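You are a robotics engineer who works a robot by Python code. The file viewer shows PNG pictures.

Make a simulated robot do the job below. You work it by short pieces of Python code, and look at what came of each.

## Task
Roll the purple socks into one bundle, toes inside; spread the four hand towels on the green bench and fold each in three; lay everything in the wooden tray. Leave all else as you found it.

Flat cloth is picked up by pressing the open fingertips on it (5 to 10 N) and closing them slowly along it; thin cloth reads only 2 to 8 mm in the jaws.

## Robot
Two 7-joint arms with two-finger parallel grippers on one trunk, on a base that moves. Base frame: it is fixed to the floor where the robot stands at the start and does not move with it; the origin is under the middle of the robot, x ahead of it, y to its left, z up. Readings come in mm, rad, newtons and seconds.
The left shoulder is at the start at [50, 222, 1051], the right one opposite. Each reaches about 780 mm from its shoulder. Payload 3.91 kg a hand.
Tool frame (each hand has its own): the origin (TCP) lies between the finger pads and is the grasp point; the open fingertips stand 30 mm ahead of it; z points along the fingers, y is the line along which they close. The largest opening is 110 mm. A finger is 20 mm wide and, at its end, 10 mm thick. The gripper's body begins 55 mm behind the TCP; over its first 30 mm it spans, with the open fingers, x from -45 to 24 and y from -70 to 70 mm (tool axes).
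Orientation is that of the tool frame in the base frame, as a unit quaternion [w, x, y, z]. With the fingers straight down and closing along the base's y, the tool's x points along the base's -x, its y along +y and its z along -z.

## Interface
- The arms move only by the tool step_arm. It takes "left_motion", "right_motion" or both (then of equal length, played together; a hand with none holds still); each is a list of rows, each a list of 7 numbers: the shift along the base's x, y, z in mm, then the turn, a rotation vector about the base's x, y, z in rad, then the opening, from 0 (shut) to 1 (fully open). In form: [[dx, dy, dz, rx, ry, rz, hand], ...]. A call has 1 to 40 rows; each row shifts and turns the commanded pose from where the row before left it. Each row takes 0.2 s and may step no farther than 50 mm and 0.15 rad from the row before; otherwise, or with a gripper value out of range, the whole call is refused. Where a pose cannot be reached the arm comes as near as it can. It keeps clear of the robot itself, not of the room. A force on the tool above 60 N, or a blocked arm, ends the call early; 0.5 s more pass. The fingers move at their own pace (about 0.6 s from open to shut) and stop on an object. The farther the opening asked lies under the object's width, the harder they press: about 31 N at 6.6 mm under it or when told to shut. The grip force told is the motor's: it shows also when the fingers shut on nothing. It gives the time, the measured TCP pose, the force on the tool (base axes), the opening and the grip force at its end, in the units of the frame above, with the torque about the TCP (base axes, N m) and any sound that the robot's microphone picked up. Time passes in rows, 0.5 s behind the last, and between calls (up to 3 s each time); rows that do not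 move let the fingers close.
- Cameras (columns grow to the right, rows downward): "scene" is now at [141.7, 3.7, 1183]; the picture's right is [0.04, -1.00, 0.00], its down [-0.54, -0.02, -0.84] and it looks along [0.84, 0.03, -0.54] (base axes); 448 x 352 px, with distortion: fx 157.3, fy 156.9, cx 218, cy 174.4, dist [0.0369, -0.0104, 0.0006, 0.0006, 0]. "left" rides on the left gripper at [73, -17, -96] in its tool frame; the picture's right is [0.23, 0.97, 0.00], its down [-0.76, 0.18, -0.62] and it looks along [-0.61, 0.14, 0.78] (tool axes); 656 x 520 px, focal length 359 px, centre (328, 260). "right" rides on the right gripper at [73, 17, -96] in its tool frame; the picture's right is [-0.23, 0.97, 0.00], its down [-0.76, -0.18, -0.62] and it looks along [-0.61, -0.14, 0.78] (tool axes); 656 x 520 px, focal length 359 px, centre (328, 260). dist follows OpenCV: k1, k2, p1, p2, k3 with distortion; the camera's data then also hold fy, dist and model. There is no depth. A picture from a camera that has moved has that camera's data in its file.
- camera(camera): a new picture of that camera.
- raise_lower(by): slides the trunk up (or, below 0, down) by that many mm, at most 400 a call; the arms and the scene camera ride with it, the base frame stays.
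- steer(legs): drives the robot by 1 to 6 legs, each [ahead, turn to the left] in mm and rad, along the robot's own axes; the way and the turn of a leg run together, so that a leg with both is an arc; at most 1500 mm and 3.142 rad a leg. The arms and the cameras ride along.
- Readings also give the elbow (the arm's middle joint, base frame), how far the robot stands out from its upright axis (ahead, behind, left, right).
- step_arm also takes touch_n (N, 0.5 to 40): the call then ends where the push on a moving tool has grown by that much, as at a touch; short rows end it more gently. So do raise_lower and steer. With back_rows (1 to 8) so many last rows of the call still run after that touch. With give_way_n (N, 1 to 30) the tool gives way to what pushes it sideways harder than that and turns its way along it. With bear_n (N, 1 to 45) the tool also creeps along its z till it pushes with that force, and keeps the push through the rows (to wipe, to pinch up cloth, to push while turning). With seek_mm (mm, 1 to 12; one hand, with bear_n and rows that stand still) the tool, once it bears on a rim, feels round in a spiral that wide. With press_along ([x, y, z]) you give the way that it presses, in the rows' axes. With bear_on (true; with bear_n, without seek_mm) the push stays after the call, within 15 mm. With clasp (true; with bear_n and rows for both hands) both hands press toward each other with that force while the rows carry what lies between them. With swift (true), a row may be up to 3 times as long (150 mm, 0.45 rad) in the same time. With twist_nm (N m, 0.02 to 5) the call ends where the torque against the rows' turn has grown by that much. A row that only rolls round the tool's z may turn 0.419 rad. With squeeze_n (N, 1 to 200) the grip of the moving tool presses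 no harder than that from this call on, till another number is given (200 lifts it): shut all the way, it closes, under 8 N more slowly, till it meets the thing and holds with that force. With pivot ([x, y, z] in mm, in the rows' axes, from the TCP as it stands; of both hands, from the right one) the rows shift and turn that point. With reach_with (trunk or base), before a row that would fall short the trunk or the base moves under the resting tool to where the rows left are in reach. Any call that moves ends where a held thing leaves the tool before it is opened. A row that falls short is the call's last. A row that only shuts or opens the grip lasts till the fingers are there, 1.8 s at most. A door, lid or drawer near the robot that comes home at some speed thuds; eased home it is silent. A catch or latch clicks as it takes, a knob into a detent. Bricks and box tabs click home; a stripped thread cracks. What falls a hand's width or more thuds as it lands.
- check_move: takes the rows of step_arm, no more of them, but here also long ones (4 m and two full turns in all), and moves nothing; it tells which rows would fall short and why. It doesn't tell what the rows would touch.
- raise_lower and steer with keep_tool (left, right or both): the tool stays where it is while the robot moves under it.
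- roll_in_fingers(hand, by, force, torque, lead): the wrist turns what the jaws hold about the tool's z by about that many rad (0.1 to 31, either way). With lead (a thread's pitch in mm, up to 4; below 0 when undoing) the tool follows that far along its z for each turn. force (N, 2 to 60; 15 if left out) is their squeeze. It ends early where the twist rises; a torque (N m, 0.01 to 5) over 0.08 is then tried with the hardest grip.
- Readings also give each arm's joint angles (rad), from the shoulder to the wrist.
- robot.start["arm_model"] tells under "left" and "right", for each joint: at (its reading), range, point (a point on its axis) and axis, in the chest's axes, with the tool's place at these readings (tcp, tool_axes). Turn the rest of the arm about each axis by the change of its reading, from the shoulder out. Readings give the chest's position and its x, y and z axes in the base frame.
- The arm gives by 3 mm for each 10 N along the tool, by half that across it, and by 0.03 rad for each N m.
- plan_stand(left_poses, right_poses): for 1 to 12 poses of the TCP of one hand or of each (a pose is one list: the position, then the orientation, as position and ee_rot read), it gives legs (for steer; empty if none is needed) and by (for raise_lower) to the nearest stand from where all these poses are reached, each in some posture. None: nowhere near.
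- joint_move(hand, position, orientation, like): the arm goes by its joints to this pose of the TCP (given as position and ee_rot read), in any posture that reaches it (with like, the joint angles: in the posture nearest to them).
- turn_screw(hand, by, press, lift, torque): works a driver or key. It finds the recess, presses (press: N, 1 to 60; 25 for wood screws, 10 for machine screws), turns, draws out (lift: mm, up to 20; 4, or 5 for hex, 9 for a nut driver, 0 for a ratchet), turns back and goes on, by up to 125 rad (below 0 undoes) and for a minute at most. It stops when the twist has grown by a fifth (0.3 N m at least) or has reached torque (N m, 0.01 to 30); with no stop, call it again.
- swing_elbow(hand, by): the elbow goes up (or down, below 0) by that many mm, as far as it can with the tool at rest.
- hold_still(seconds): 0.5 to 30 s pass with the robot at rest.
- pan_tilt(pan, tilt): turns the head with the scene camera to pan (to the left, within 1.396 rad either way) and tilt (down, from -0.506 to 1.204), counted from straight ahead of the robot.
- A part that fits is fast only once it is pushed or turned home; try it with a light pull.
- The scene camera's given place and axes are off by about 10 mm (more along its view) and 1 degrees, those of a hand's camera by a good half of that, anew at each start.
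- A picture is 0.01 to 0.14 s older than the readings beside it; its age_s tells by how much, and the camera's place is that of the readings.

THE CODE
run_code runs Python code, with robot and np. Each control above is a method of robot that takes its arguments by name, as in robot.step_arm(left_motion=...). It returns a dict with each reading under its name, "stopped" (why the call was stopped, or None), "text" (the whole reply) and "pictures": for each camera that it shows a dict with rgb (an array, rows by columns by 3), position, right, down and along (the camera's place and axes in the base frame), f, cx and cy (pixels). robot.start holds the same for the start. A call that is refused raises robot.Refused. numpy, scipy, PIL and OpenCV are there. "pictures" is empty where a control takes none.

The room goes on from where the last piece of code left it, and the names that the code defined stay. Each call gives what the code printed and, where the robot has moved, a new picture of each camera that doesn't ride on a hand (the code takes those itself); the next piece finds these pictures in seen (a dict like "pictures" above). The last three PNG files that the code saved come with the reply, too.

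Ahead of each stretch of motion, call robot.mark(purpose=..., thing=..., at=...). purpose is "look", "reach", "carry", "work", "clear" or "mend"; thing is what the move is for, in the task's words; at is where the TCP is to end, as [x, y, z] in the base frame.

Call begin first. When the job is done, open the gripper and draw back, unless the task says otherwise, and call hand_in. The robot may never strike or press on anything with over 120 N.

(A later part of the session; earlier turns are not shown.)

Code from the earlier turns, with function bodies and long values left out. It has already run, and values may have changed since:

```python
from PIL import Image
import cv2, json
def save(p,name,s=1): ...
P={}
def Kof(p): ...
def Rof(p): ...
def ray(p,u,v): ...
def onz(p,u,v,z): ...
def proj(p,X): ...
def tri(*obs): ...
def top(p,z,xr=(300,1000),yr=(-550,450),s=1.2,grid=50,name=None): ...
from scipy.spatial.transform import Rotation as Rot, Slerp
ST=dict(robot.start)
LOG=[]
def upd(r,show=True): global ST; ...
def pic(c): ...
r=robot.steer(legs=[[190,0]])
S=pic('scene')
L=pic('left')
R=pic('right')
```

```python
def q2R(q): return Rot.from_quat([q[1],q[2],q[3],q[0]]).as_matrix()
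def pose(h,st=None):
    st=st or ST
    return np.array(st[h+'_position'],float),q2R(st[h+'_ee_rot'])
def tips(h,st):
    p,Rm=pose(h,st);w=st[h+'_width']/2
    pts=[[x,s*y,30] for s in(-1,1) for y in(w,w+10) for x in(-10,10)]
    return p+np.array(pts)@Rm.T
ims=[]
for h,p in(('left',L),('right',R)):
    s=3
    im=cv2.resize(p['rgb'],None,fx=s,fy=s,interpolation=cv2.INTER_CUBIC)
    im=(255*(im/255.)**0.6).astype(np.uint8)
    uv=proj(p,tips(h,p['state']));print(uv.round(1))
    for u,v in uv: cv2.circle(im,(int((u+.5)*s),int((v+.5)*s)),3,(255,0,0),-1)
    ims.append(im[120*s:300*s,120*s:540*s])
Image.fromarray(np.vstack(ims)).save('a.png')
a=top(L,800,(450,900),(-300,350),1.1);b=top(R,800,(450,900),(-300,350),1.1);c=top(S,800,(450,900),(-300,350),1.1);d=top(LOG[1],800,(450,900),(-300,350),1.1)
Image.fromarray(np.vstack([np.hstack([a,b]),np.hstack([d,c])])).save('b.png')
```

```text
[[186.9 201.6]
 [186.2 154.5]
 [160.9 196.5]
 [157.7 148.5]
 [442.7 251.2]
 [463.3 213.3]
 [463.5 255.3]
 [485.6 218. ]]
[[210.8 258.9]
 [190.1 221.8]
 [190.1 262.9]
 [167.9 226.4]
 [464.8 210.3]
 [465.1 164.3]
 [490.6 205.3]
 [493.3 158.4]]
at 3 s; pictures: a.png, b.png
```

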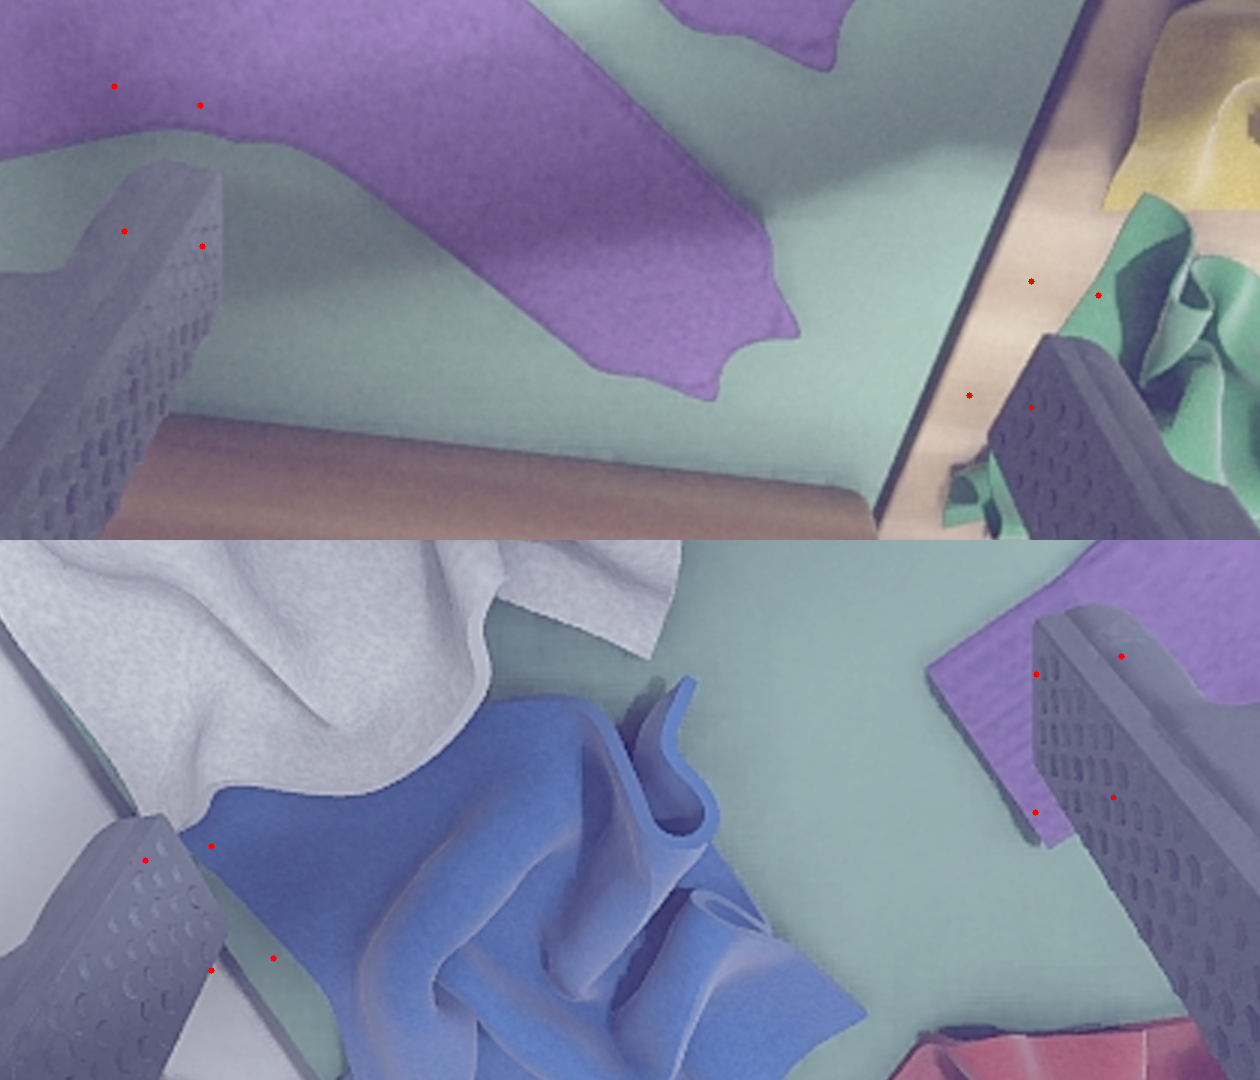

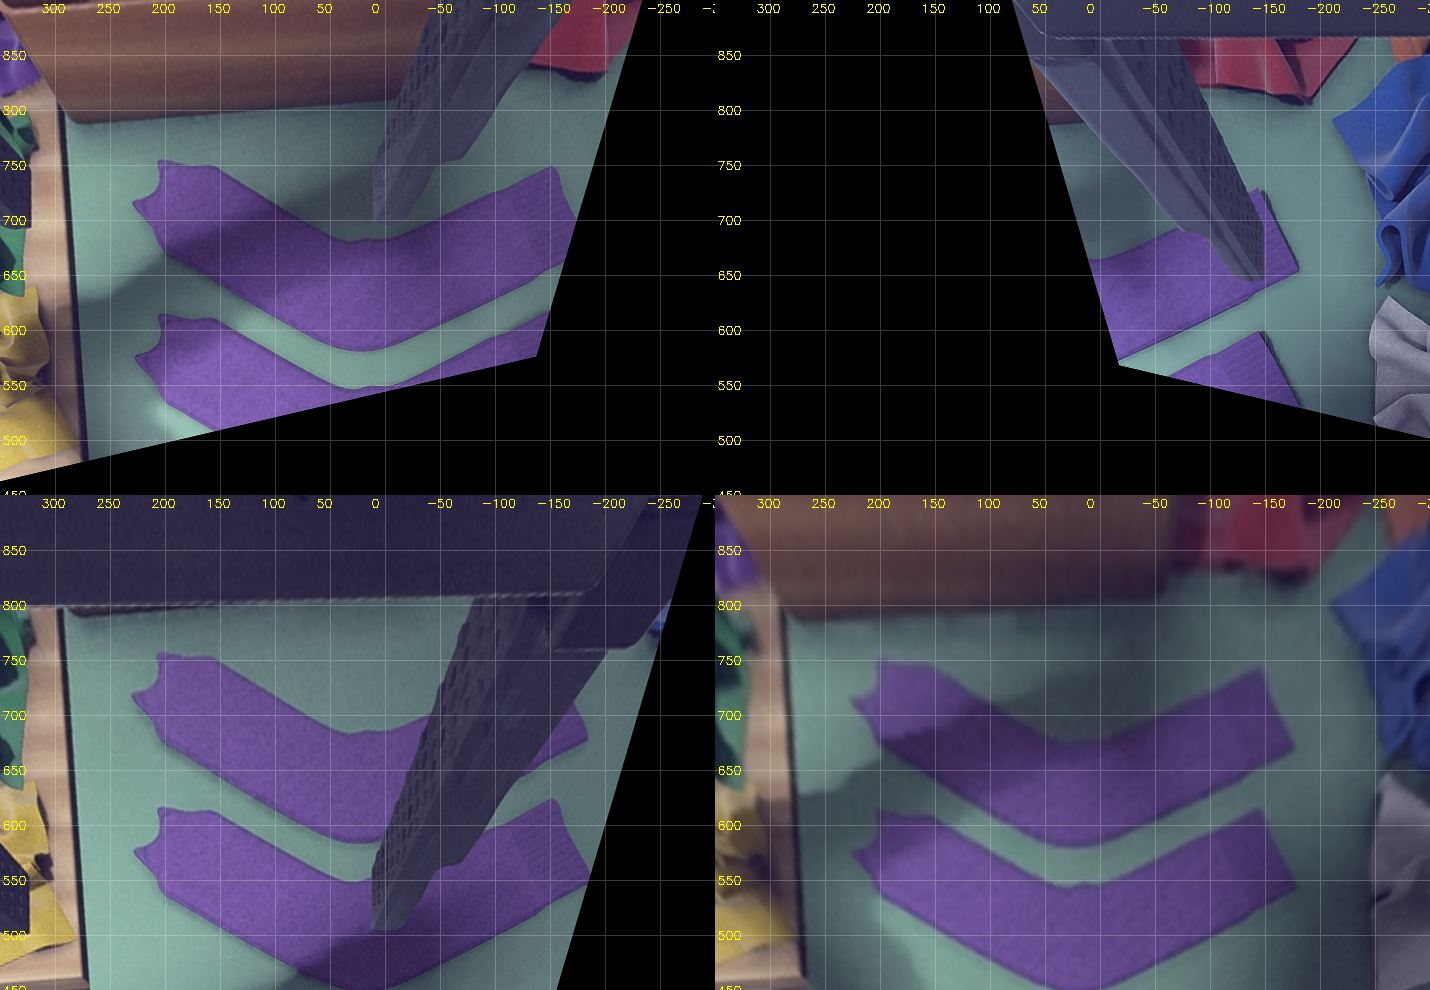

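```python
from scipy.optimize import least_squares
CAL={c:np.zeros(6) for c in('scene','left','right')}
def cor(p,cal=None):
    cal=(cal or CAL)[p['cam']]
    q=dict(p); R0=np.array([p.get('right0',p['right']),p.get('down0',p['down']),p.get('along0',p['along'])],float); p0=np.array(p.get('position0',p['position']),float)
    q['right0'],q['down0'],q['along0']=R0;q['position0']=p0
    R1=Rot.from_rotvec(cal[3:]).as_matrix()@R0
    q['right'],q['down'],q['along']=R1; q['position']=p0+R0.T@cal[:3]
    return q
print([(i,p['cam']) for i,p in enumerate(LOG)])
OBS=[]
def ob(i,s,d):
    for k,(u,v) in d.items(): OBS.append((i,k,(u+.5)/s-.5,(v+.5)/s-.5))
ob(1,1.5,dict(nA=(556,398),nB=(519,427),fA=(515,503),fB=(484,524),ncf=(78,357),fcn=(52,403),ncn=(0,264),FL=(683,219)))
ob(5,1.5,dict(nA=(650,164),nB=(596,214),fA=(579,348),fB=(537,380),fcf=(59,285)))
ob(2,1.5,dict(ncn=(643,335),ncf=(700,405),fcn=(657,461),g=(506,220),FR=(224,312)))
ob(6,1.5,dict(ncf=(705,135),fcn=(643,246),fcf=(704,334),b=(613,418)))
ob(4,3,dict(nA=(410,535),fA=(447,433),fB=(476,409),ncn=(860,560),ncf=(803,499),fcn=(823,458),fcf=(783,413),FL=(283,715),FR=(1250,660),g=(996,675),b=(830,383)))
ob(3,3,dict(nA=(463,404),ncn=(816,416),ncf=(777,378),fcn=(794,352),fcf=(762,321),FL=(383,510),g=(913,483),fA=(488,338)))
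ob(0,3,dict(FL=(388,706),nA=(486,590),ncn=(830,614),g=(941,694),FR=(1143,692)))
FO=[(5,1,-55,220,178),(5,-1,-55,222,300),(5,1,55,1045,337),(5,-1,55,988,435),(6,1,-55,163,277),(6,-1,-55,230,385),(6,1,55,1035,82),(6,-1,55,1035,230)]
# fingertips' middles in the scene picture
SF=[(4,'left',60,312,292),(4,'left',-60,526,296),(4,'right',60,972,348),(4,'right',-60,1180,342)]
names=sorted({o[1] for o in OBS})
def unpack(x):
    cal={'scene':x[0:6],'left':x[6:12],'right':x[12:18]}
    return cal,x[18],x[19],dict(zip(names,x[20:].reshape(-1,3)))
ZB=None
def res(x):
    cal,hw,zb,X=unpack(x);r=[]
    C={i:cor(LOG[i],cal) for i in {o[0] for o in OBS}}
    for i,k,u,v in OBS: r+=list((proj(C[i],X[k])[0]-[u,v])/(0.8))
    for i,sx,y,u,v in FO:
        p,Rm=pose(LOG[i]['cam'],LOG[i]['state'])
        r+=list((proj(C[i],p+Rm@[sx*hw,y,30])[0]-[120+u/3-.33,120+v/3-.33])/2.5)
    for i,h,y,u,v in SF:
        p,Rm=pose(h,LOG[i]['state'])
        r+=list((proj(C[i],p+Rm@[0,y,30])[0]-[u/3-.33,v/3-.33])/1.5)
    for c,a,b in(('scene',8,.015),('left',4,.009),('right',4,.009)): r+=list(cal[c][:3]/a)+list(cal[c][3:]/b)
    for k in names:
        if k in('FL','FR'): r.append((X[k][2]-zb)/1)
        elif k in('g','b'): r.append((X[k][2]-zb-4)/3)
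        else: r.append((X[k][2]-zb-3)/1)
    r.append((hw-9)/1)
    if ZB: r.append((zb-ZB)/0.5)
    return np.array(r)
x0=np.concatenate([np.zeros(18),[9,800]]+[next(onz(LOG[i],u,v,800) for i,k2,u,v in OBS if k2==k) for k in names])
sol=least_squares(res,x0,x_scale=np.r_[np.tile([1,1,1,.003,.003,.003],3),np.ones(len(x0)-18)],loss='soft_l1')
cal,hw,zb,X=unpack(sol.x);print({k:v.round(4) for k,v in cal.items()},hw,zb);print({k:v.round(1) for k,v in X.items()});print(np.sqrt(np.mean(sol.fun**2)),sol.fun[2*len(OBS):2*len(OBS)+24].round(1))
CAL={k:v.copy() for k,v in cal.items()}
```

```text
[(0, 'scene'), (1, 'left'), (2, 'right'), (3, 'scene'), (4, 'scene'), (5, 'left'), (6, 'right')]
{'scene': array([ 7.2374e+00,  5.5570e-01, -6.5476e+00,  3.7000e-03,  1.1600e-02,
       -6.0000e-04]), 'left': array([-3.0093e+00, -7.9148e+00, -1.4635e+00,  4.3000e-03, -3.6000e-03,
       -9.0000e-03]), 'right': array([ 3.5120e+00,  2.8422e+00,  8.6043e+00,  7.8000e-03,  2.4000e-03,
       -6.6000e-03])} 9.228242838547782 799.0431597847175
{'FL': array([406.9, 262.4, 799.1]), 'FR': array([ 455.4, -449.7,  799.1]), 'b': array([ 797.9, -211.8,  802.7]), 'fA': array([708.4, 226. , 801.7]), 'fB': array([745.8, 203. , 802. ]), 'fcf': array([ 736. , -145.4,  803.3]), 'fcn': array([ 664.2, -179.7,  802. ]), 'g': array([ 437.5, -255.5,  803.2]), 'nA': array([570. , 225.2, 801.4]), 'nB': array([607. , 203.3, 802.1]), 'ncf': array([ 607.9, -145.7,  804.1]), 'ncn': array([ 538.8, -182. ,  801.1])}
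0.6005711960949194 [ 0.2 -0.2  0.   0.  -0.5 -0.1 -0.5  0.2 -0.  -0.  -0.3  0.3  0.2  0.2
  0.2 -0.9 -0.2  0.4  0.2 -0.3 -0.1 -0.9 -0.4 -0.1]
at 3 s; pictures: none, as the robot has not moved
```

```python
_pic=pic
def pic(c): return cor(_pic(c))
S,L,R=cor(LOG[4]),cor(LOG[5]),cor(LOG[6])
top(S,802,(380,1080),(-520,380),1.4,name='s.png')
a=top(cor(LOG[1]),802,(400,800),(-250,300),2,name='l.png')
s3=lambda u,v:((u+.5)/3-.5,(v+.5)/3-.5); s15=lambda u,v:((u+.5)/1.5-.5,(v+.5)/1.5-.5)
print('tray near-left top',tri((S,*s3(386,315)),(L,*s15(637,510)),(cor(LOG[3]),*s3(438,237))))
for n,uv,uv2 in(('NR',(712,306),(703,226)),('FL',(424,236),(463,182)),('FR',(693,229),(688,177))):
    print(n,tri((S,*s3(*uv)),(cor(LOG[3]),*s3(*uv2))),onz(S,*s3(*uv),888))
print(onz(S,*s3(414,388),799),onz(S,*s3(702,377),799))
```

```text
tray near-left top (array([780.7, 278.5, 893.7]), [2.8, 3.1, 0.9])
NR (array([777.4, -59.7, 906.1]), [0.4, 0.4]) [811.4048731  -63.97936694 888.        ]
FL (array([980.6, 296.7, 890.4]), [0.4, 0.4]) [987.32234136 299.95289238 888.        ]
FR (array([1005.9,  -50.2,  887.9]), [1.3, 1.3]) [1006.33419804  -51.41693251  888.        ]
[789.34261   289.9994028 799.       ] [810.34404898 -59.50350231 799.        ]
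at 3 s; pictures: s.png, l.png
```

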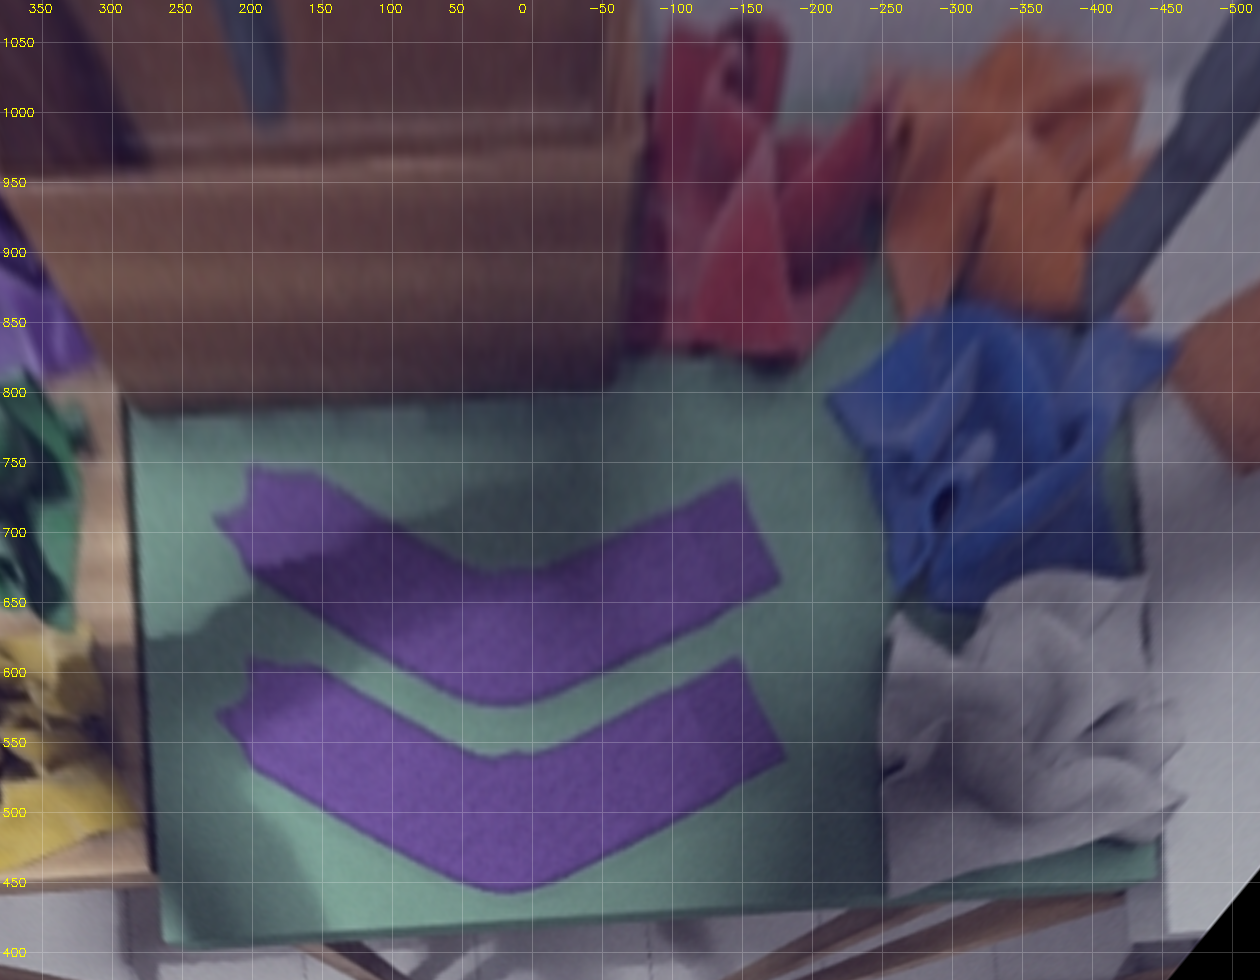

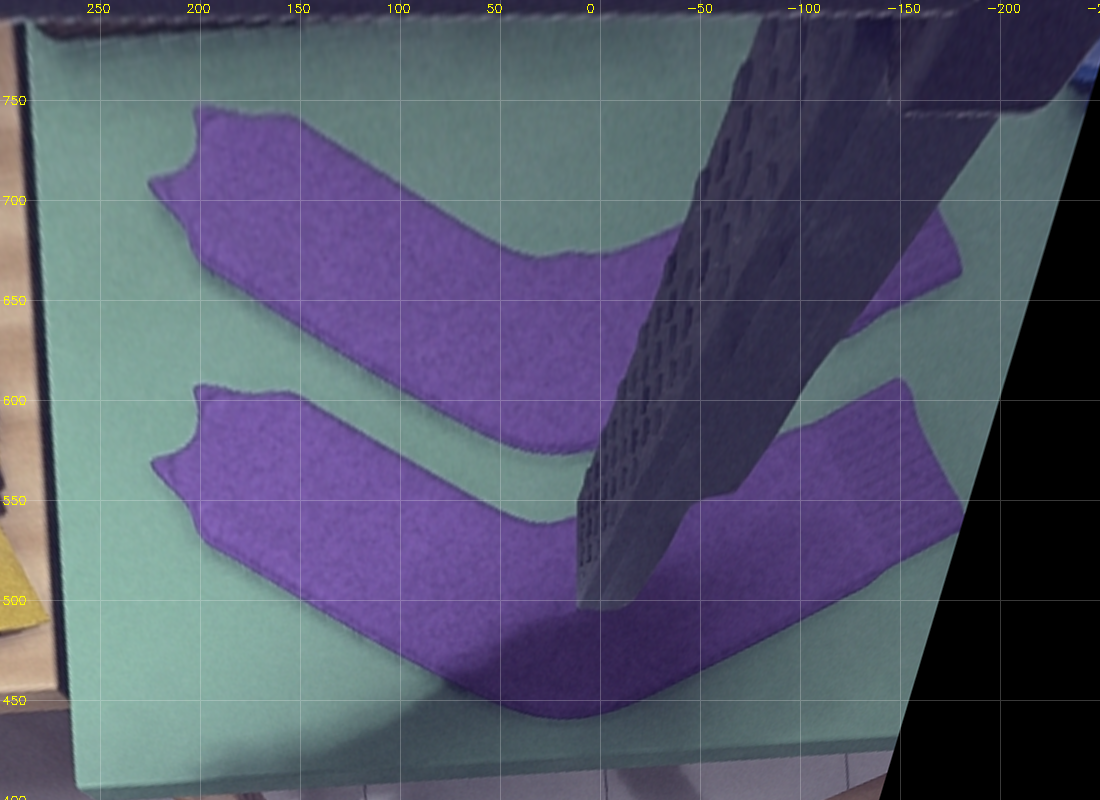

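```python
from scipy.interpolate import PchipInterpolator, CubicSpline
R0=np.diag([-1.,1,-1]); D=np.deg2rad
def Rz(a): return Rot.from_rotvec([0,0,D(a)]).as_matrix()
def Rx(a): return Rot.from_rotvec([D(a),0,0]).as_matrix()
def Ry(a): return Rot.from_rotvec([0,D(a),0]).as_matrix()
def ori(yaw=0,side=0,fwd=0):
    # yaw about z; side>0: fingers point toward +closing dir (left); fwd>0: fingers point forward
    return Rz(yaw)@Rx(side)@Ry(-fwd)@R0
OPEN={'left':1.0,'right':1.0}
def plan(wps,v=42,w=0.13,n=None,ease=True,minrows=3):
    """wps: {hand:[(pos,R,open_mm or None),...]} same length; smooth path through them"""
    tr={}
    for h,L_ in wps.items():
        p,Rm=pose(h); Ps=[p];Rs=[Rm];Os=[OPEN[h]]
        for a in L_:
            Ps.append(np.array(a[0],float) if a[0] is not None else Ps[-1]);Rs.append(a[1] if a[1] is not None else Rs[-1])
            Os.append(a[2]/110. if len(a)>2 and a[2] is not None else Os[-1])
        tr[h]=(np.array(Ps),Rot.from_matrix(np.array(Rs)),np.array(Os))
    m=len(next(iter(tr.values()))[0])
    dt=np.full(m-1,0.3)
    for h,(Ps,Rs,Os) in tr.items():
        dt=np.maximum(dt,np.linalg.norm(np.diff(Ps,axis=0),axis=1)/v); dt=np.maximum(dt,(Rs[1:]*Rs[:-1].inv()).magnitude()/w)
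    T=np.r_[0,np.cumsum(dt)]
    N=n or max(minrows,int(np.ceil(T[-1]+(1.5 if ease else 0))))
    while True:
        wt=np.ones(N)
        if ease and N>=5: wt[0]=wt[-1]=.4; wt[1]=wt[-2]=.8
        t=np.r_[0,np.cumsum(wt)]/wt.sum()*T[-1]; t[-1]=T[-1]
        out={};ok=True
        for h,(Ps,Rs,Os) in tr.items():
            pp=PchipInterpolator(T,Ps)(t) if m>2 else Ps[0]+np.outer(t/T[-1],Ps[1]-Ps[0])
            rr=Slerp(T,Rs)(np.clip(t,0,T[-1])); oo=np.interp(t,T,Os)
            rows=np.c_[np.diff(pp,axis=0),(rr[1:]*rr[:-1].inv()).as_rotvec(),np.clip(oo[1:],0,1)]
            if np.linalg.norm(rows[:,:3],axis=1).max()>49.5 or np.linalg.norm(rows[:,3:6],axis=1).max()>0.148: ok=False
            out[h]=rows
        if ok: return out
        N+=1
def args(rows): return {h+'_motion':np.array(r).round(4).tolist() for h,r in rows.items()}
def chk(rows):
    r=robot.check_move(**args(rows)); print(r['text']); return r
def run(rows,show=True,**kw):
    N=len(next(iter(rows.values())))
    for i in range(0,N,40):
        r=robot.step_arm(**args({h:x[i:i+40] for h,x in rows.items()}),**kw); upd(r,show)
        for h,x in rows.items(): OPEN[h]=float(np.array(x)[i:i+40][-1][6])
        if r['stopped']: print('STOPPED',r['text']);break
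    extra=[l for l in r['text'].split('\n') if not any(l.startswith(k) for k in('time_s','left_','right_','trunk travel','robot x','stands out','chest ','head pan'))]
    if extra: print('NOTE',extra)
    return r
def cat(*rs): return {h:np.vstack([r[h] for r in rs]) for h in rs[0]}
def mark(pu,th,at): robot.mark(purpose=pu,thing=th,at=[float(round(x,1)) for x in at])
ZB=799
rows=plan({'left':[([697,161,856],ori(-29),60)],'right':[([677,-119,856],ori(28),60)]})
print(len(rows['left'])); c=chk(rows)
```

```text
8
right hand would fall short: row 6, 7, 8 (row 6: joint 1, 2 at its end (1 is at the shoulder); short by 7.0 mm and 0.017 rad; another posture of the arm reaches the last pose; with reach_with the robot looks for a place from which the rows are in reach)
at 3 s; pictures: scene
```

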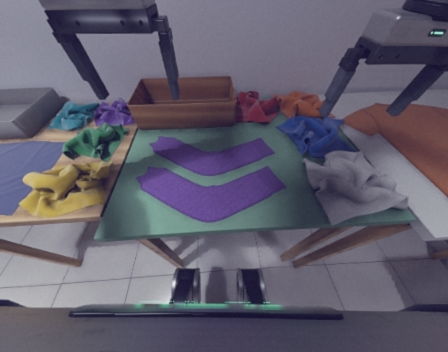

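```python
AM=robot.start['arm_model']
def chest(st=None):
    st=st or ST
    return np.array(st['chest position'],float),np.array(st['chest axes'],float).T
def fk(h,q,full=False):
    m=AM[h];Rm=np.eye(3);t=np.zeros(3);pts=[];axs=[]
    for i in range(7):
        a=np.array(m['axis'][i]);a=a/np.linalg.norm(a);p=np.array(m['point'][i])
        pts.append(Rm@p+t);axs.append(Rm@a)
        Ri=Rot.from_rotvec(a*(q[i]-m['at'][i])).as_matrix()
        t=t+Rm@(p-Ri@p);Rm=Rm@Ri
    c,C=chest()
    P_=C@(Rm@np.array(m['tcp'])+t)+c; R_=C@Rm@np.array(m['tool_axes']).T
    if full: return P_,R_,np.array(pts)@C.T+c,np.array(axs)@C.T
    return P_,R_
def ik(h,p,Rm,q0,wq=0.3,wc=0.0):
    lo,hi=np.array(AM[h]['range']).T; q0=np.clip(np.array(q0,float),lo+.02,hi-.02)
    def f(q):
        a,b=fk(h,q); return np.r_[(a-p),200*Rot.from_matrix(b@Rm.T).as_rotvec(),wq*(q-q0),wc*((q-(lo+hi)/2)/((hi-lo)/2))**3]
    s=least_squares(f,q0,bounds=(lo+.01,hi-.01)); return s.x,np.linalg.norm(s.fun[:6])
def R2q(Rm):
    x,y,z,w=Rot.from_matrix(Rm).as_quat(); return [float(w),float(x),float(y),float(z)]
for h in('left','right'): print(fk(h,ST[h+'_joint angles'])[0],ST[h+'_position'])
for h,p,Rm in(('left',[697,161,856],ori(-29)),('right',[677,-119,880],ori(28)),('right',[500,-100,835],ori(0)),('right',[500,-100,1150],ori(0,0,70)),('right',[900,-330,840],ori(0,0,45)),('right',[600,-100,835],ori(90)),('right',[600,-100,835],ori(-90))):
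    q,e=ik(h,np.array(p),Rm,[1.6,0.6,-1.4,1.5,-1.0,1.4,-1.9],wq=1,wc=1); print(h,p,q.round(2),round(e,2),fk(h,q,True)[2][3].round())
```

```text
[ 574.44842463  126.87864436 1051.31207755] [574.6, 126.8, 1051.7]
[ 575.84392614 -256.99664921 1017.2361022 ] [576.1, -257.2, 1017.3]
left [697, 161, 856] [ 1.65  0.59 -1.71  1.48 -1.49  1.49 -2.76] 0.01 [ 500.  371. 1069.]
right [677, -119, 880] [ 1.7   0.52 -1.69  1.54 -1.46  1.52 -2.62] 0.01 [ 508. -353. 1083.]
right [500, -100, 835] [ 1.62  0.65 -1.72  2.25 -1.62  1.45 -1.53] 0.01 [ 490. -386. 1061.]
right [500, -100, 1150] [ 2.47  0.6  -1.37  2.5  -1.72  1.79 -1.28] 1.36 [ 398. -375. 1253.]
right [900, -330, 840] [ 1.51  0.65 -1.75  0.94 -1.82  0.63 -2.67] 0.01 [ 489. -388. 1031.]
right [600, -100, 835] [ 2.09  0.37 -2.29  2.08 -1.57  0.93 -2.99] 53.44 [ 493. -317. 1180.]
right [600, -100, 835] [ 1.64  0.57 -1.74  1.87 -1.55  1.43 -0.28] 0.02 [ 501. -368. 1066.]
at 3 s; pictures: none, as the robot has not moved
```

```python
qa=[1.65,0.59,-1.71,1.48,-1.49,1.49,-2.4];qb=[1.65,0.59,-1.71,1.48,1.65,-1.49,0.4]
for p,o in (([590,215,835],(-29,-40,0)),([560,150,835],(-29,45,0)),([500,30,835],(-10,-45,0)),([500,30,835],(-10,45,0)),([560,-130,835],(28,-45,0)),([560,-130,835],(28,45,0)),([720,180,835],(-45,0,0)),([720,180,835],(-90,0,0)),([480,180,835],(-90,0,0)),([880,200,900],(0,0,40)),([880,200,900],(-90,40,0)),([600,150,1150],(0,0,0)),([600,150,1150],(0,0,70))):
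    for q0 in(qa,qb):
        q,e=ik('left',np.array(p),ori(*o),q0,wq=1,wc=1); print(p,o,q.round(2),round(e,1),end=' | ')
    print()
```

```text
[590, 215, 835] (-29, -40, 0) [ 0.82  0.9  -0.74  1.66 -1.29  1.72 -2.99] 0.1 | [590, 215, 835] (-29, -40, 0) [ 1.36  1.05 -1.52  1.66  2.16 -1.41  0.  ] 0.0 | 
[560, 150, 835] (-29, 45, 0) [ 1.86  0.24 -2.14  2.1  -1.77  1.76 -1.82] 0.0 | [560, 150, 835] (-29, 45, 0) [ 1.83  0.25 -2.11  2.1   1.35 -1.8   1.31] 0.0 | 
[500, 30, 835] (-10, -45, 0) [ 1.28  0.88 -1.56  2.21 -1.45  0.81 -2.14] 0.0 | [500, 30, 835] (-10, -45, 0) [ 1.28  0.88 -1.56  2.21  1.69 -0.8   1.  ] 0.0 | 
[500, 30, 835] (-10, 45, 0) [ 1.81 -0.2  -2.02  1.74 -1.33  1.83 -1.49] 0.0 | [500, 30, 835] (-10, 45, 0) [ 1.81 -0.2  -2.02  1.74  1.81 -1.83  1.65] 0.0 | 
[560, -130, 835] (28, -45, 0) [ 1.04  0.23 -1.37  1.98 -2.45  1.15 -0.97] 0.0 | [560, -130, 835] (28, -45, 0) [ 0.91  0.2  -1.25  1.98  0.65 -1.24  2.05] 0.0 | 
[560, -130, 835] (28, 45, 0) [ 1.52 -0.39 -1.73  0.91 -1.35  2.   -1.3 ] 57.4 | [560, -130, 835] (28, 45, 0) [ 1.52 -0.39 -1.73  0.91  1.79 -2.    1.84] 57.4 | 
[720, 180, 835] (-45, 0, 0) [ 1.62  0.6  -1.74  1.46 -1.57  1.43 -2.99] 20.9 | [720, 180, 835] (-45, 0, 0) [ 1.6   0.58 -1.7   1.36  1.62 -1.46 -0.  ] 0.0 | 
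[720, 180, 835] (-90, 0, 0) [ 2.14  0.39 -2.56  1.88 -1.78  0.7  -2.99] 104.0 | [720, 180, 835] (-90, 0, 0) [ 1.6   0.58 -1.7   1.36  1.62 -1.46 -0.79] 0.0 | 
[480, 180, 835] (-90, 0, 0) [ 2.35  0.57 -2.56  2.5  -1.63  0.82 -2.99] 25.4 | [480, 180, 835] (-90, 0, 0) [ 1.64  1.   -1.76  2.43  1.5  -1.46 -0.14] 0.0 | 
[880, 200, 900] (0, 0, 40) [ 1.64  0.51 -1.73  1.13 -1.94  0.94 -2.35] 0.0 | [880, 200, 900] (0, 0, 40) [ 1.59  0.51 -1.63  1.13  1.15 -0.99  0.76] 0.0 | 
[880, 200, 900] (-90, 40, 0) [ 2.03  0.36 -2.56  1.39 -2.17  0.47 -2.99] 48.8 | [880, 200, 900] (-90, 40, 0) [ 1.66  0.51 -1.76  1.13  1.23 -0.93 -0.78] 0.0 | 
[600, 150, 1150] (0, 0, 0) [ 2.29  0.55 -1.63  1.45 -0.98  1.95 -2.15] 0.0 | [600, 150, 1150] (0, 0, 0) [ 2.3   0.55 -1.65  1.44  2.17 -1.94  0.98] 0.0 | 
[600, 150, 1150] (0, 0, 70) [ 2.16  0.86 -1.41  2.38 -2.09  1.64 -1.67] 0.0 | [600, 150, 1150] (0, 0, 70) [ 2.1   0.86 -1.35  2.38  1.04 -1.67  1.45] 0.0 |
at 3 s; pictures: none, as the robot has not moved
```

```python
def jm(h,p,Rm,like):
    q,e=ik(h,np.array(p,float),Rm,like,wq=1,wc=1)
    try:
        r=robot.joint_move(hand=h,position=[float(x) for x in p],orientation=R2q(Rm),like=[float(x) for x in q]); upd(r); return r
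    except robot.Refused as ex: print('refused',ex)
mark('reach','purple socks',[677,-119,950])
r=jm('right',[677,-119,950],ori(28),qb)
if r: print(r['text'])
```

```text
t 9.1 stopped None
  left [575.1, 126.9, 1051.9] [-0.001, 0.0, 1.0, 0.0] w 109.9 F [-0.8, 0.3, 0.8] g 0.1 q [2.206, 0.634, -1.714, 1.801, -1.021, 1.689, -1.977]
  right [677.7, -119.0, 949.9] [-0.001, -0.24, 0.971, 0.002] w 109.9 F [-0.1, -0.8, 0.2] g 0.1 q [1.791, 0.501, -1.597, 1.491, 1.761, -1.665, 0.51]
time_s: 9.1
left_position: [575.1, 126.9, 1051.9]
left_ee_rot: [-0.001, 0.0, 1.0, 0.0]
left_wrist_force: [-0.8, 0.3, 0.8]
left_moment: [-0.07, 0.14, -0.12]
left_width: 109.9
left_grip_force: 0.1
left_joint angles: [2.206, 0.634, -1.714, 1.801, -1.021, 1.689, -1.977]
left_elbow: [447.0, 382.0, 1198.0]
right_position: [677.7, -119.0, 949.9]
right_ee_rot: [-0.001, -0.24, 0.971, 0.002]
right_wrist_force: [-0.1, -0.8, 0.2]
right_moment: [-0.2, 0.08, -0.02]
right_width: 109.9
right_grip_force: 0.1
right_joint angles: [1.791, 0.501, -1.597, 1.491, 1.761, -1.665, 0.51]
right_elbow: [506.0, -348.0, 1109.0]
trunk travel left (down, up): [-293.0, 190.0]
robot x, y, heading: [192.1, 2.4, -0.0]
stands out: [530.0, 290.0, 440.0, 410.0]
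chest position: [192.0, -0.2, 1050.8]
chest axes: [[1.0, -0.0023, 0.0], [0.0023, 1.0, 0.0], [0.0, 0.0, 1.0]]
head pan, tilt: [0.002, 0.918]
at 9 s; pictures: scene
```

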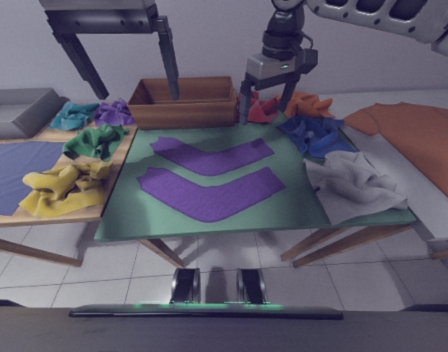

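```python
mark('reach','purple socks',[680,161,970])
r=jm('left',[680,161,970],ori(-29),qb)
L=pic('left');R=pic('right');save(L,'l.png',1.5);save(R,'r.png',1.5)
a=top(L,802,(550,850),(-300,300),2);b=top(R,802,(550,850),(-300,300),2)
Image.fromarray(np.vstack([a,b])).save('a.png')
```

```text
t 15.5 stopped None
  left [680.5, 161.4, 970.1] [0.0, 0.249, 0.969, -0.002] w 109.9 F [-0.4, -0.5, 0.5] g 0.1 q [1.845, 0.606, -1.613, 1.499, 1.792, -1.698, 0.403]
  right [677.6, -119.1, 949.9] [-0.001, -0.24, 0.971, 0.002] w 109.9 F [0.2, 0.2, -0.2] g 0.0 q [1.791, 0.501, -1.597, 1.491, 1.761, -1.667, 0.508]
at 15 s; pictures: scene, l.png, r.png, a.png
```

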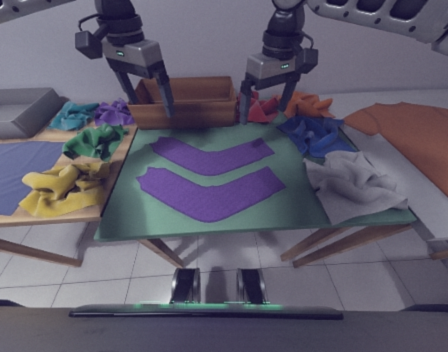

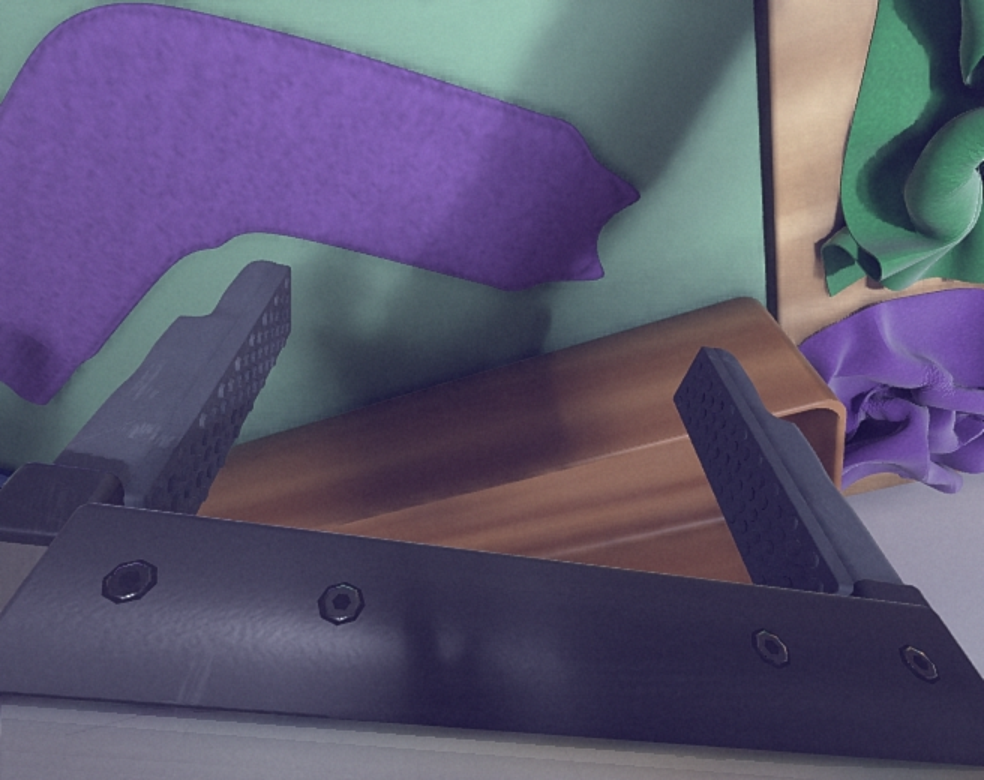

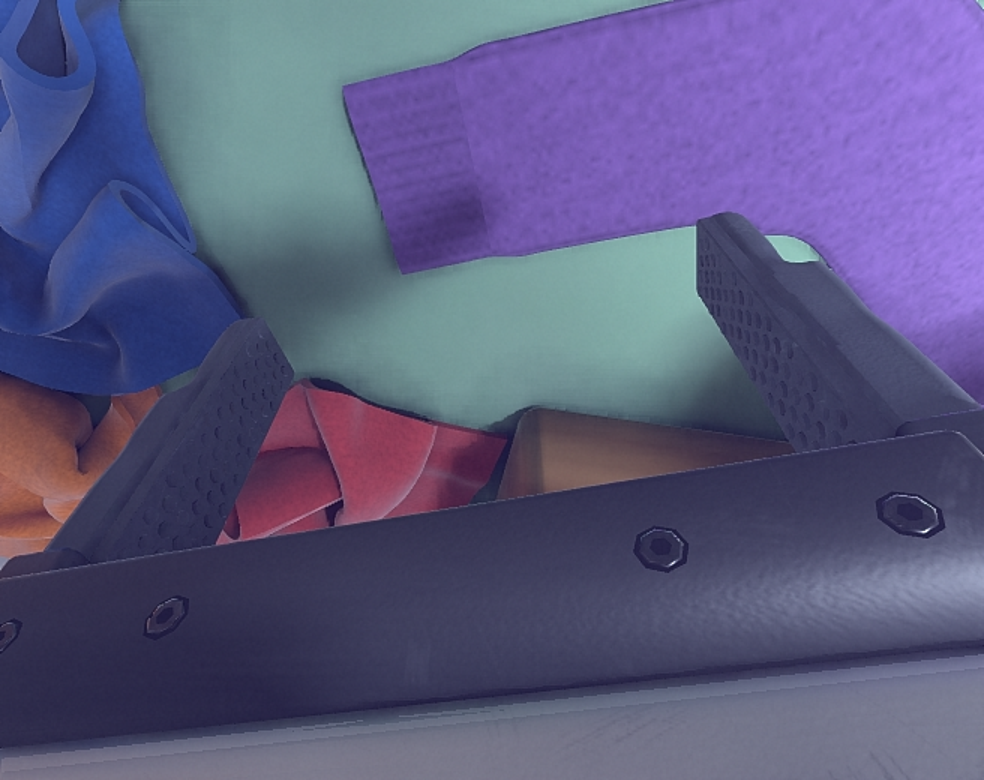

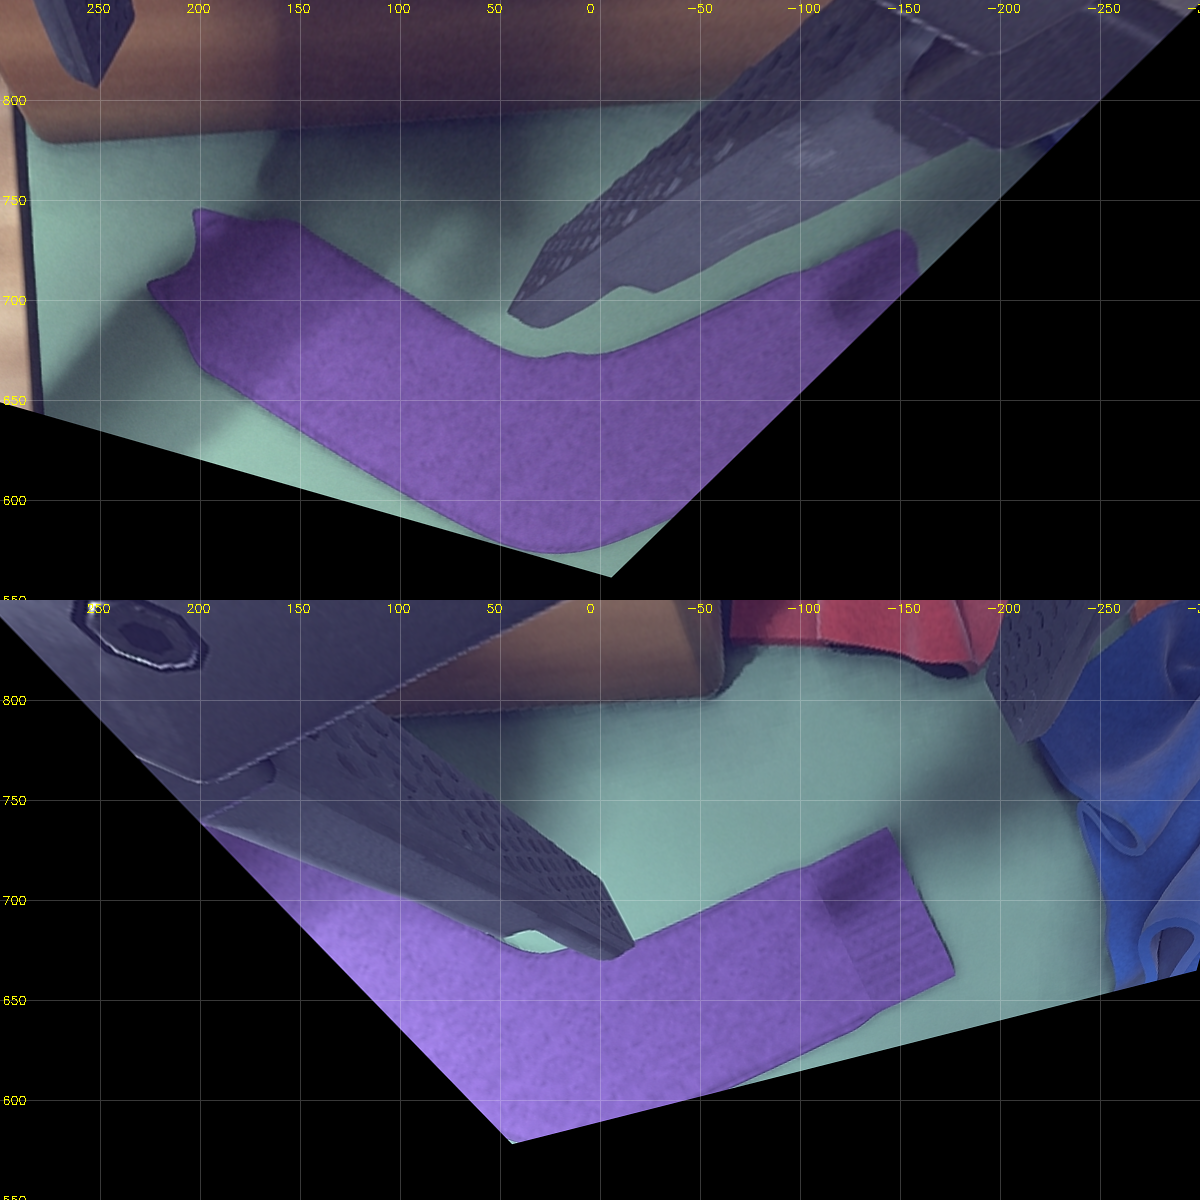

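```python
mark('reach','purple socks',[696,160,832])
run(plan({'left':[([696,160,836],ori(-29),60)],'right':[([677,-117,836],ori(28),60)]},v=35))
def pinch_rows(h,w0,shift=(0,0,0),n=7,pre=3,post=2):
    rows=[[0,0,0,0,0,0,w0/110]]*pre
    for i in range(n): rows.append(list(np.array(shift)/n)+[0,0,0,w0/110*(1-(i+1)/n)])
    rows+= [[0,0,0,0,0,0,0]]*post
    return np.array(rows,float)
uF=np.array([.485,.875,0]);uL=np.array([.467,-.884,0])
mark('work','purple socks',[682,135,831])
r=run({'left':pinch_rows('left',60,-28*uF),'right':pinch_rows('right',60,-28*uL)},bear_n=7)
L=pic('left');R=pic('right');save(L,'l.png',1.5);save(R,'r.png',1.5);S=pic('scene')
def crop(p,box,s,name): Image.fromarray(p['rgb']).crop(box).resize((int((box[2]-box[0])*s),int((box[3]-box[1])*s)),Image.BICUBIC).save(name)
crop(S,(90,50,370,250),4,'s.png')
```

```text
t 17.2 stopped None
  left [695.6, 159.5, 835.8] [0.0, 0.252, 0.968, 0.002] w 60.0 F [-0.4, 0.3, 0.3] g 0.1 q [1.616, 0.588, -1.716, 1.489, 1.616, -1.456, 0.387]
  right [676.7, -116.9, 835.8] [0.001, -0.243, 0.97, 0.0] w 60.0 F [-1.0, -0.6, 2.1] g 0.1 q [1.618, 0.51, -1.716, 1.541, 1.616, -1.45, 0.532]
NOTE ["left joints allow a turn about the tool's z of: [3.316, -2.618]", "right joints allow a turn about the tool's z of: [2.443, -3.491]"]
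t 19.8 stopped None
  left [683.0, 135.7, 831.9] [0.003, 0.25, 0.968, 0.002] w 3.9 F [0.7, 1.5, 7.6] g 21.7 q [1.604, 0.555, -1.709, 1.536, 1.597, -1.45, 0.473]
  right [664.1, -92.7, 832.3] [0.005, -0.242, 0.97, -0.004] w 8.1 F [1.3, -2.4, 8.3] g 5.2 q [1.609, 0.463, -1.712, 1.574, 1.593, -1.447, 0.618]
NOTE ["left joints allow a turn about the tool's z of: [3.316, -2.443]", "right joints allow a turn about the tool's z of: [2.269, -3.491]"]
at 20 s; pictures: scene, l.png, r.png, s.png
```

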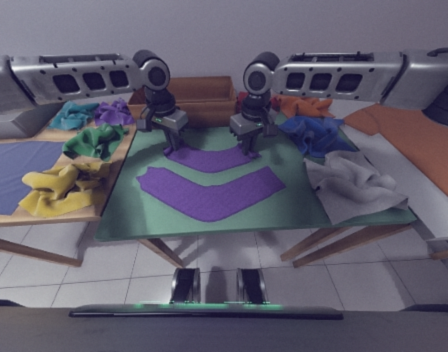

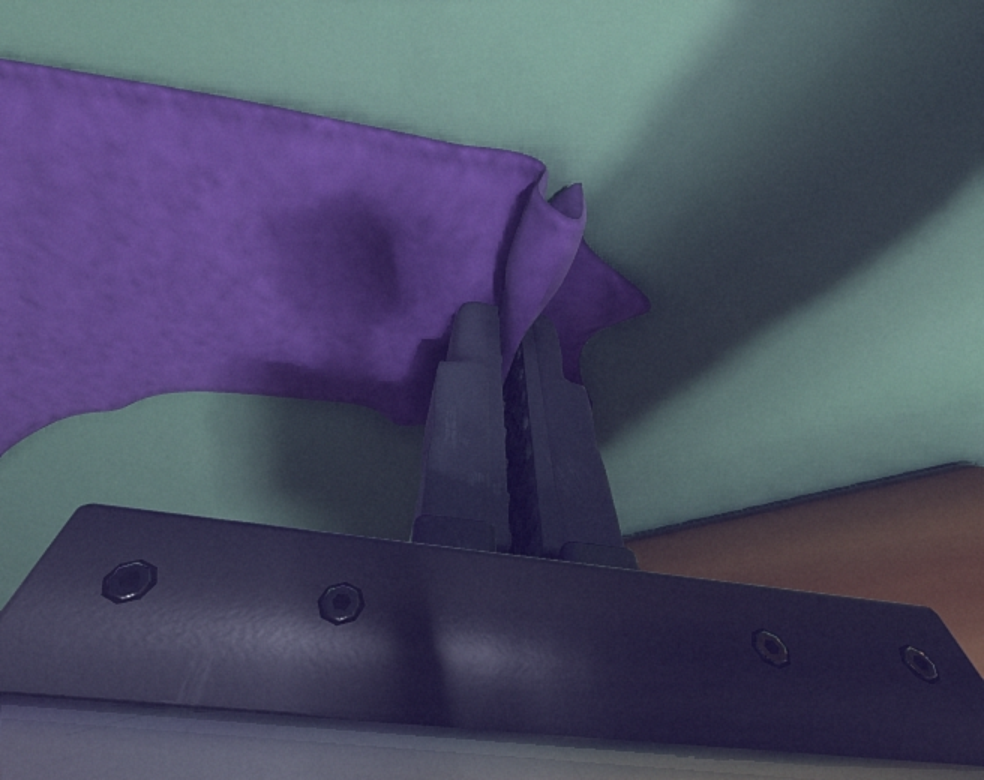

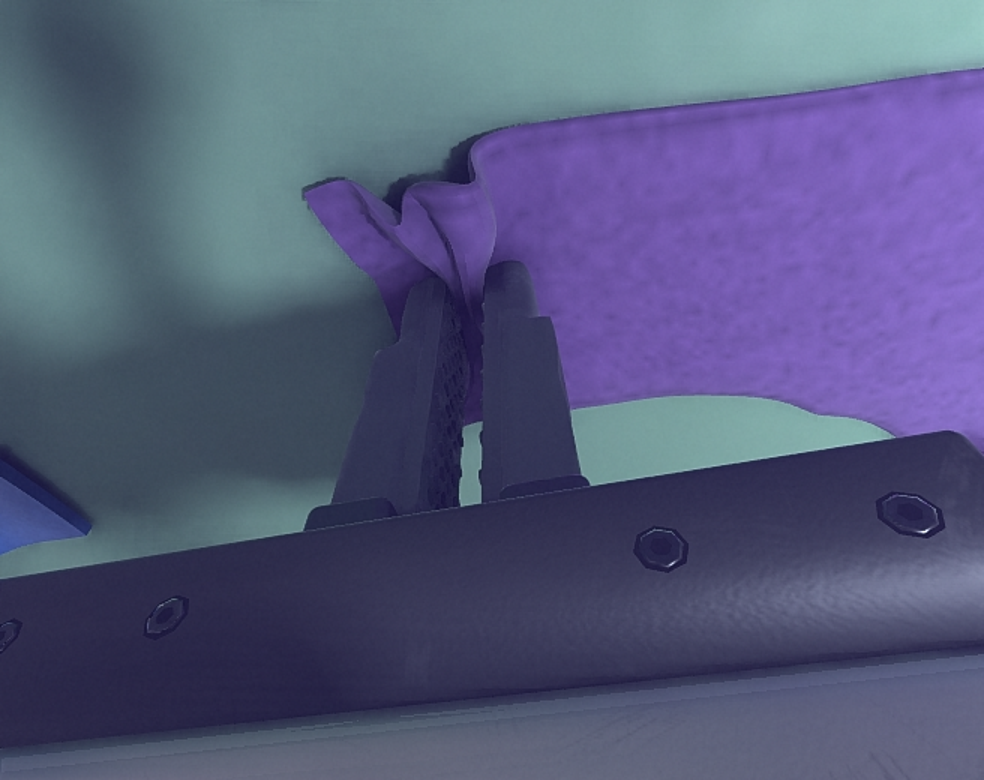

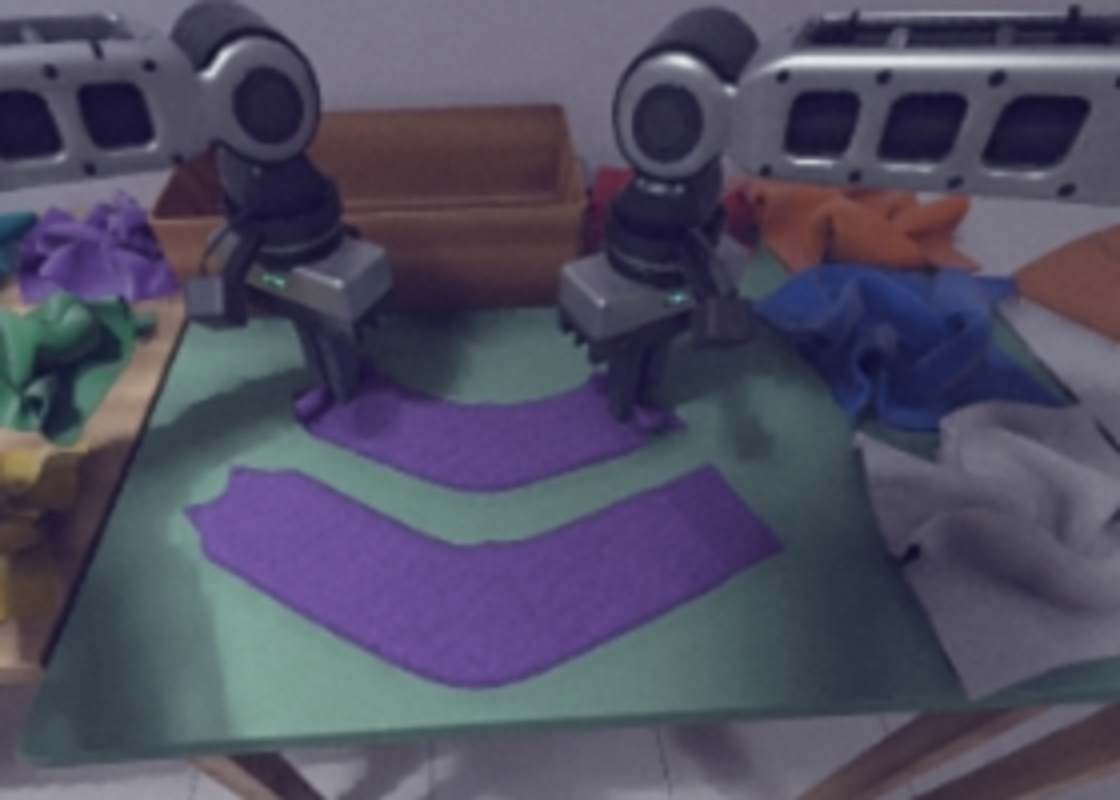

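```python
pl,pr=pose('left')[0],pose('right')[0]
mark('carry','purple socks',pl+[-185,0,110])
run(plan({'left':[(pl+[-15,0,50],ori(-29),0),(pl+[-80,0,115],None,0),(pl+[-185,0,115],None,0)],'right':[(pr+[-15,0,50],ori(28),0),(pr+[-80,0,115],None,0),(pr+[-185,0,115],None,0)]},v=32))
def look(box=(90,70,370,290),s=4,hs=1.5):
    global S,L,R
    L=pic('left');R=pic('right');S=pic('scene');save(L,'l.png',hs);save(R,'r.png',hs);crop(S,box,s,'s.png')
look()
```

```text
t 22.3 stopped None
  left [497.6, 135.5, 943.6] [-0.002, 0.25, 0.968, 0.0] w 3.9 F [0.2, 0.3, 0.7] g 21.5 q [1.859, 0.796, -1.543, 2.274, 1.88, -1.62, 0.984]
  right [478.7, -92.3, 944.1] [-0.003, -0.243, 0.97, 0.001] w 7.6 F [-0.3, -0.8, 0.8] g 3.7 q [1.861, 0.625, -1.522, 2.269, 1.897, -1.585, 1.161]
NOTE ["left joints allow a turn about the tool's z of: [4.014, -2.094]", "right joints allow a turn about the tool's z of: [1.92, -4.189]"]
at 23 s; pictures: scene, l.png, r.png, s.png
```

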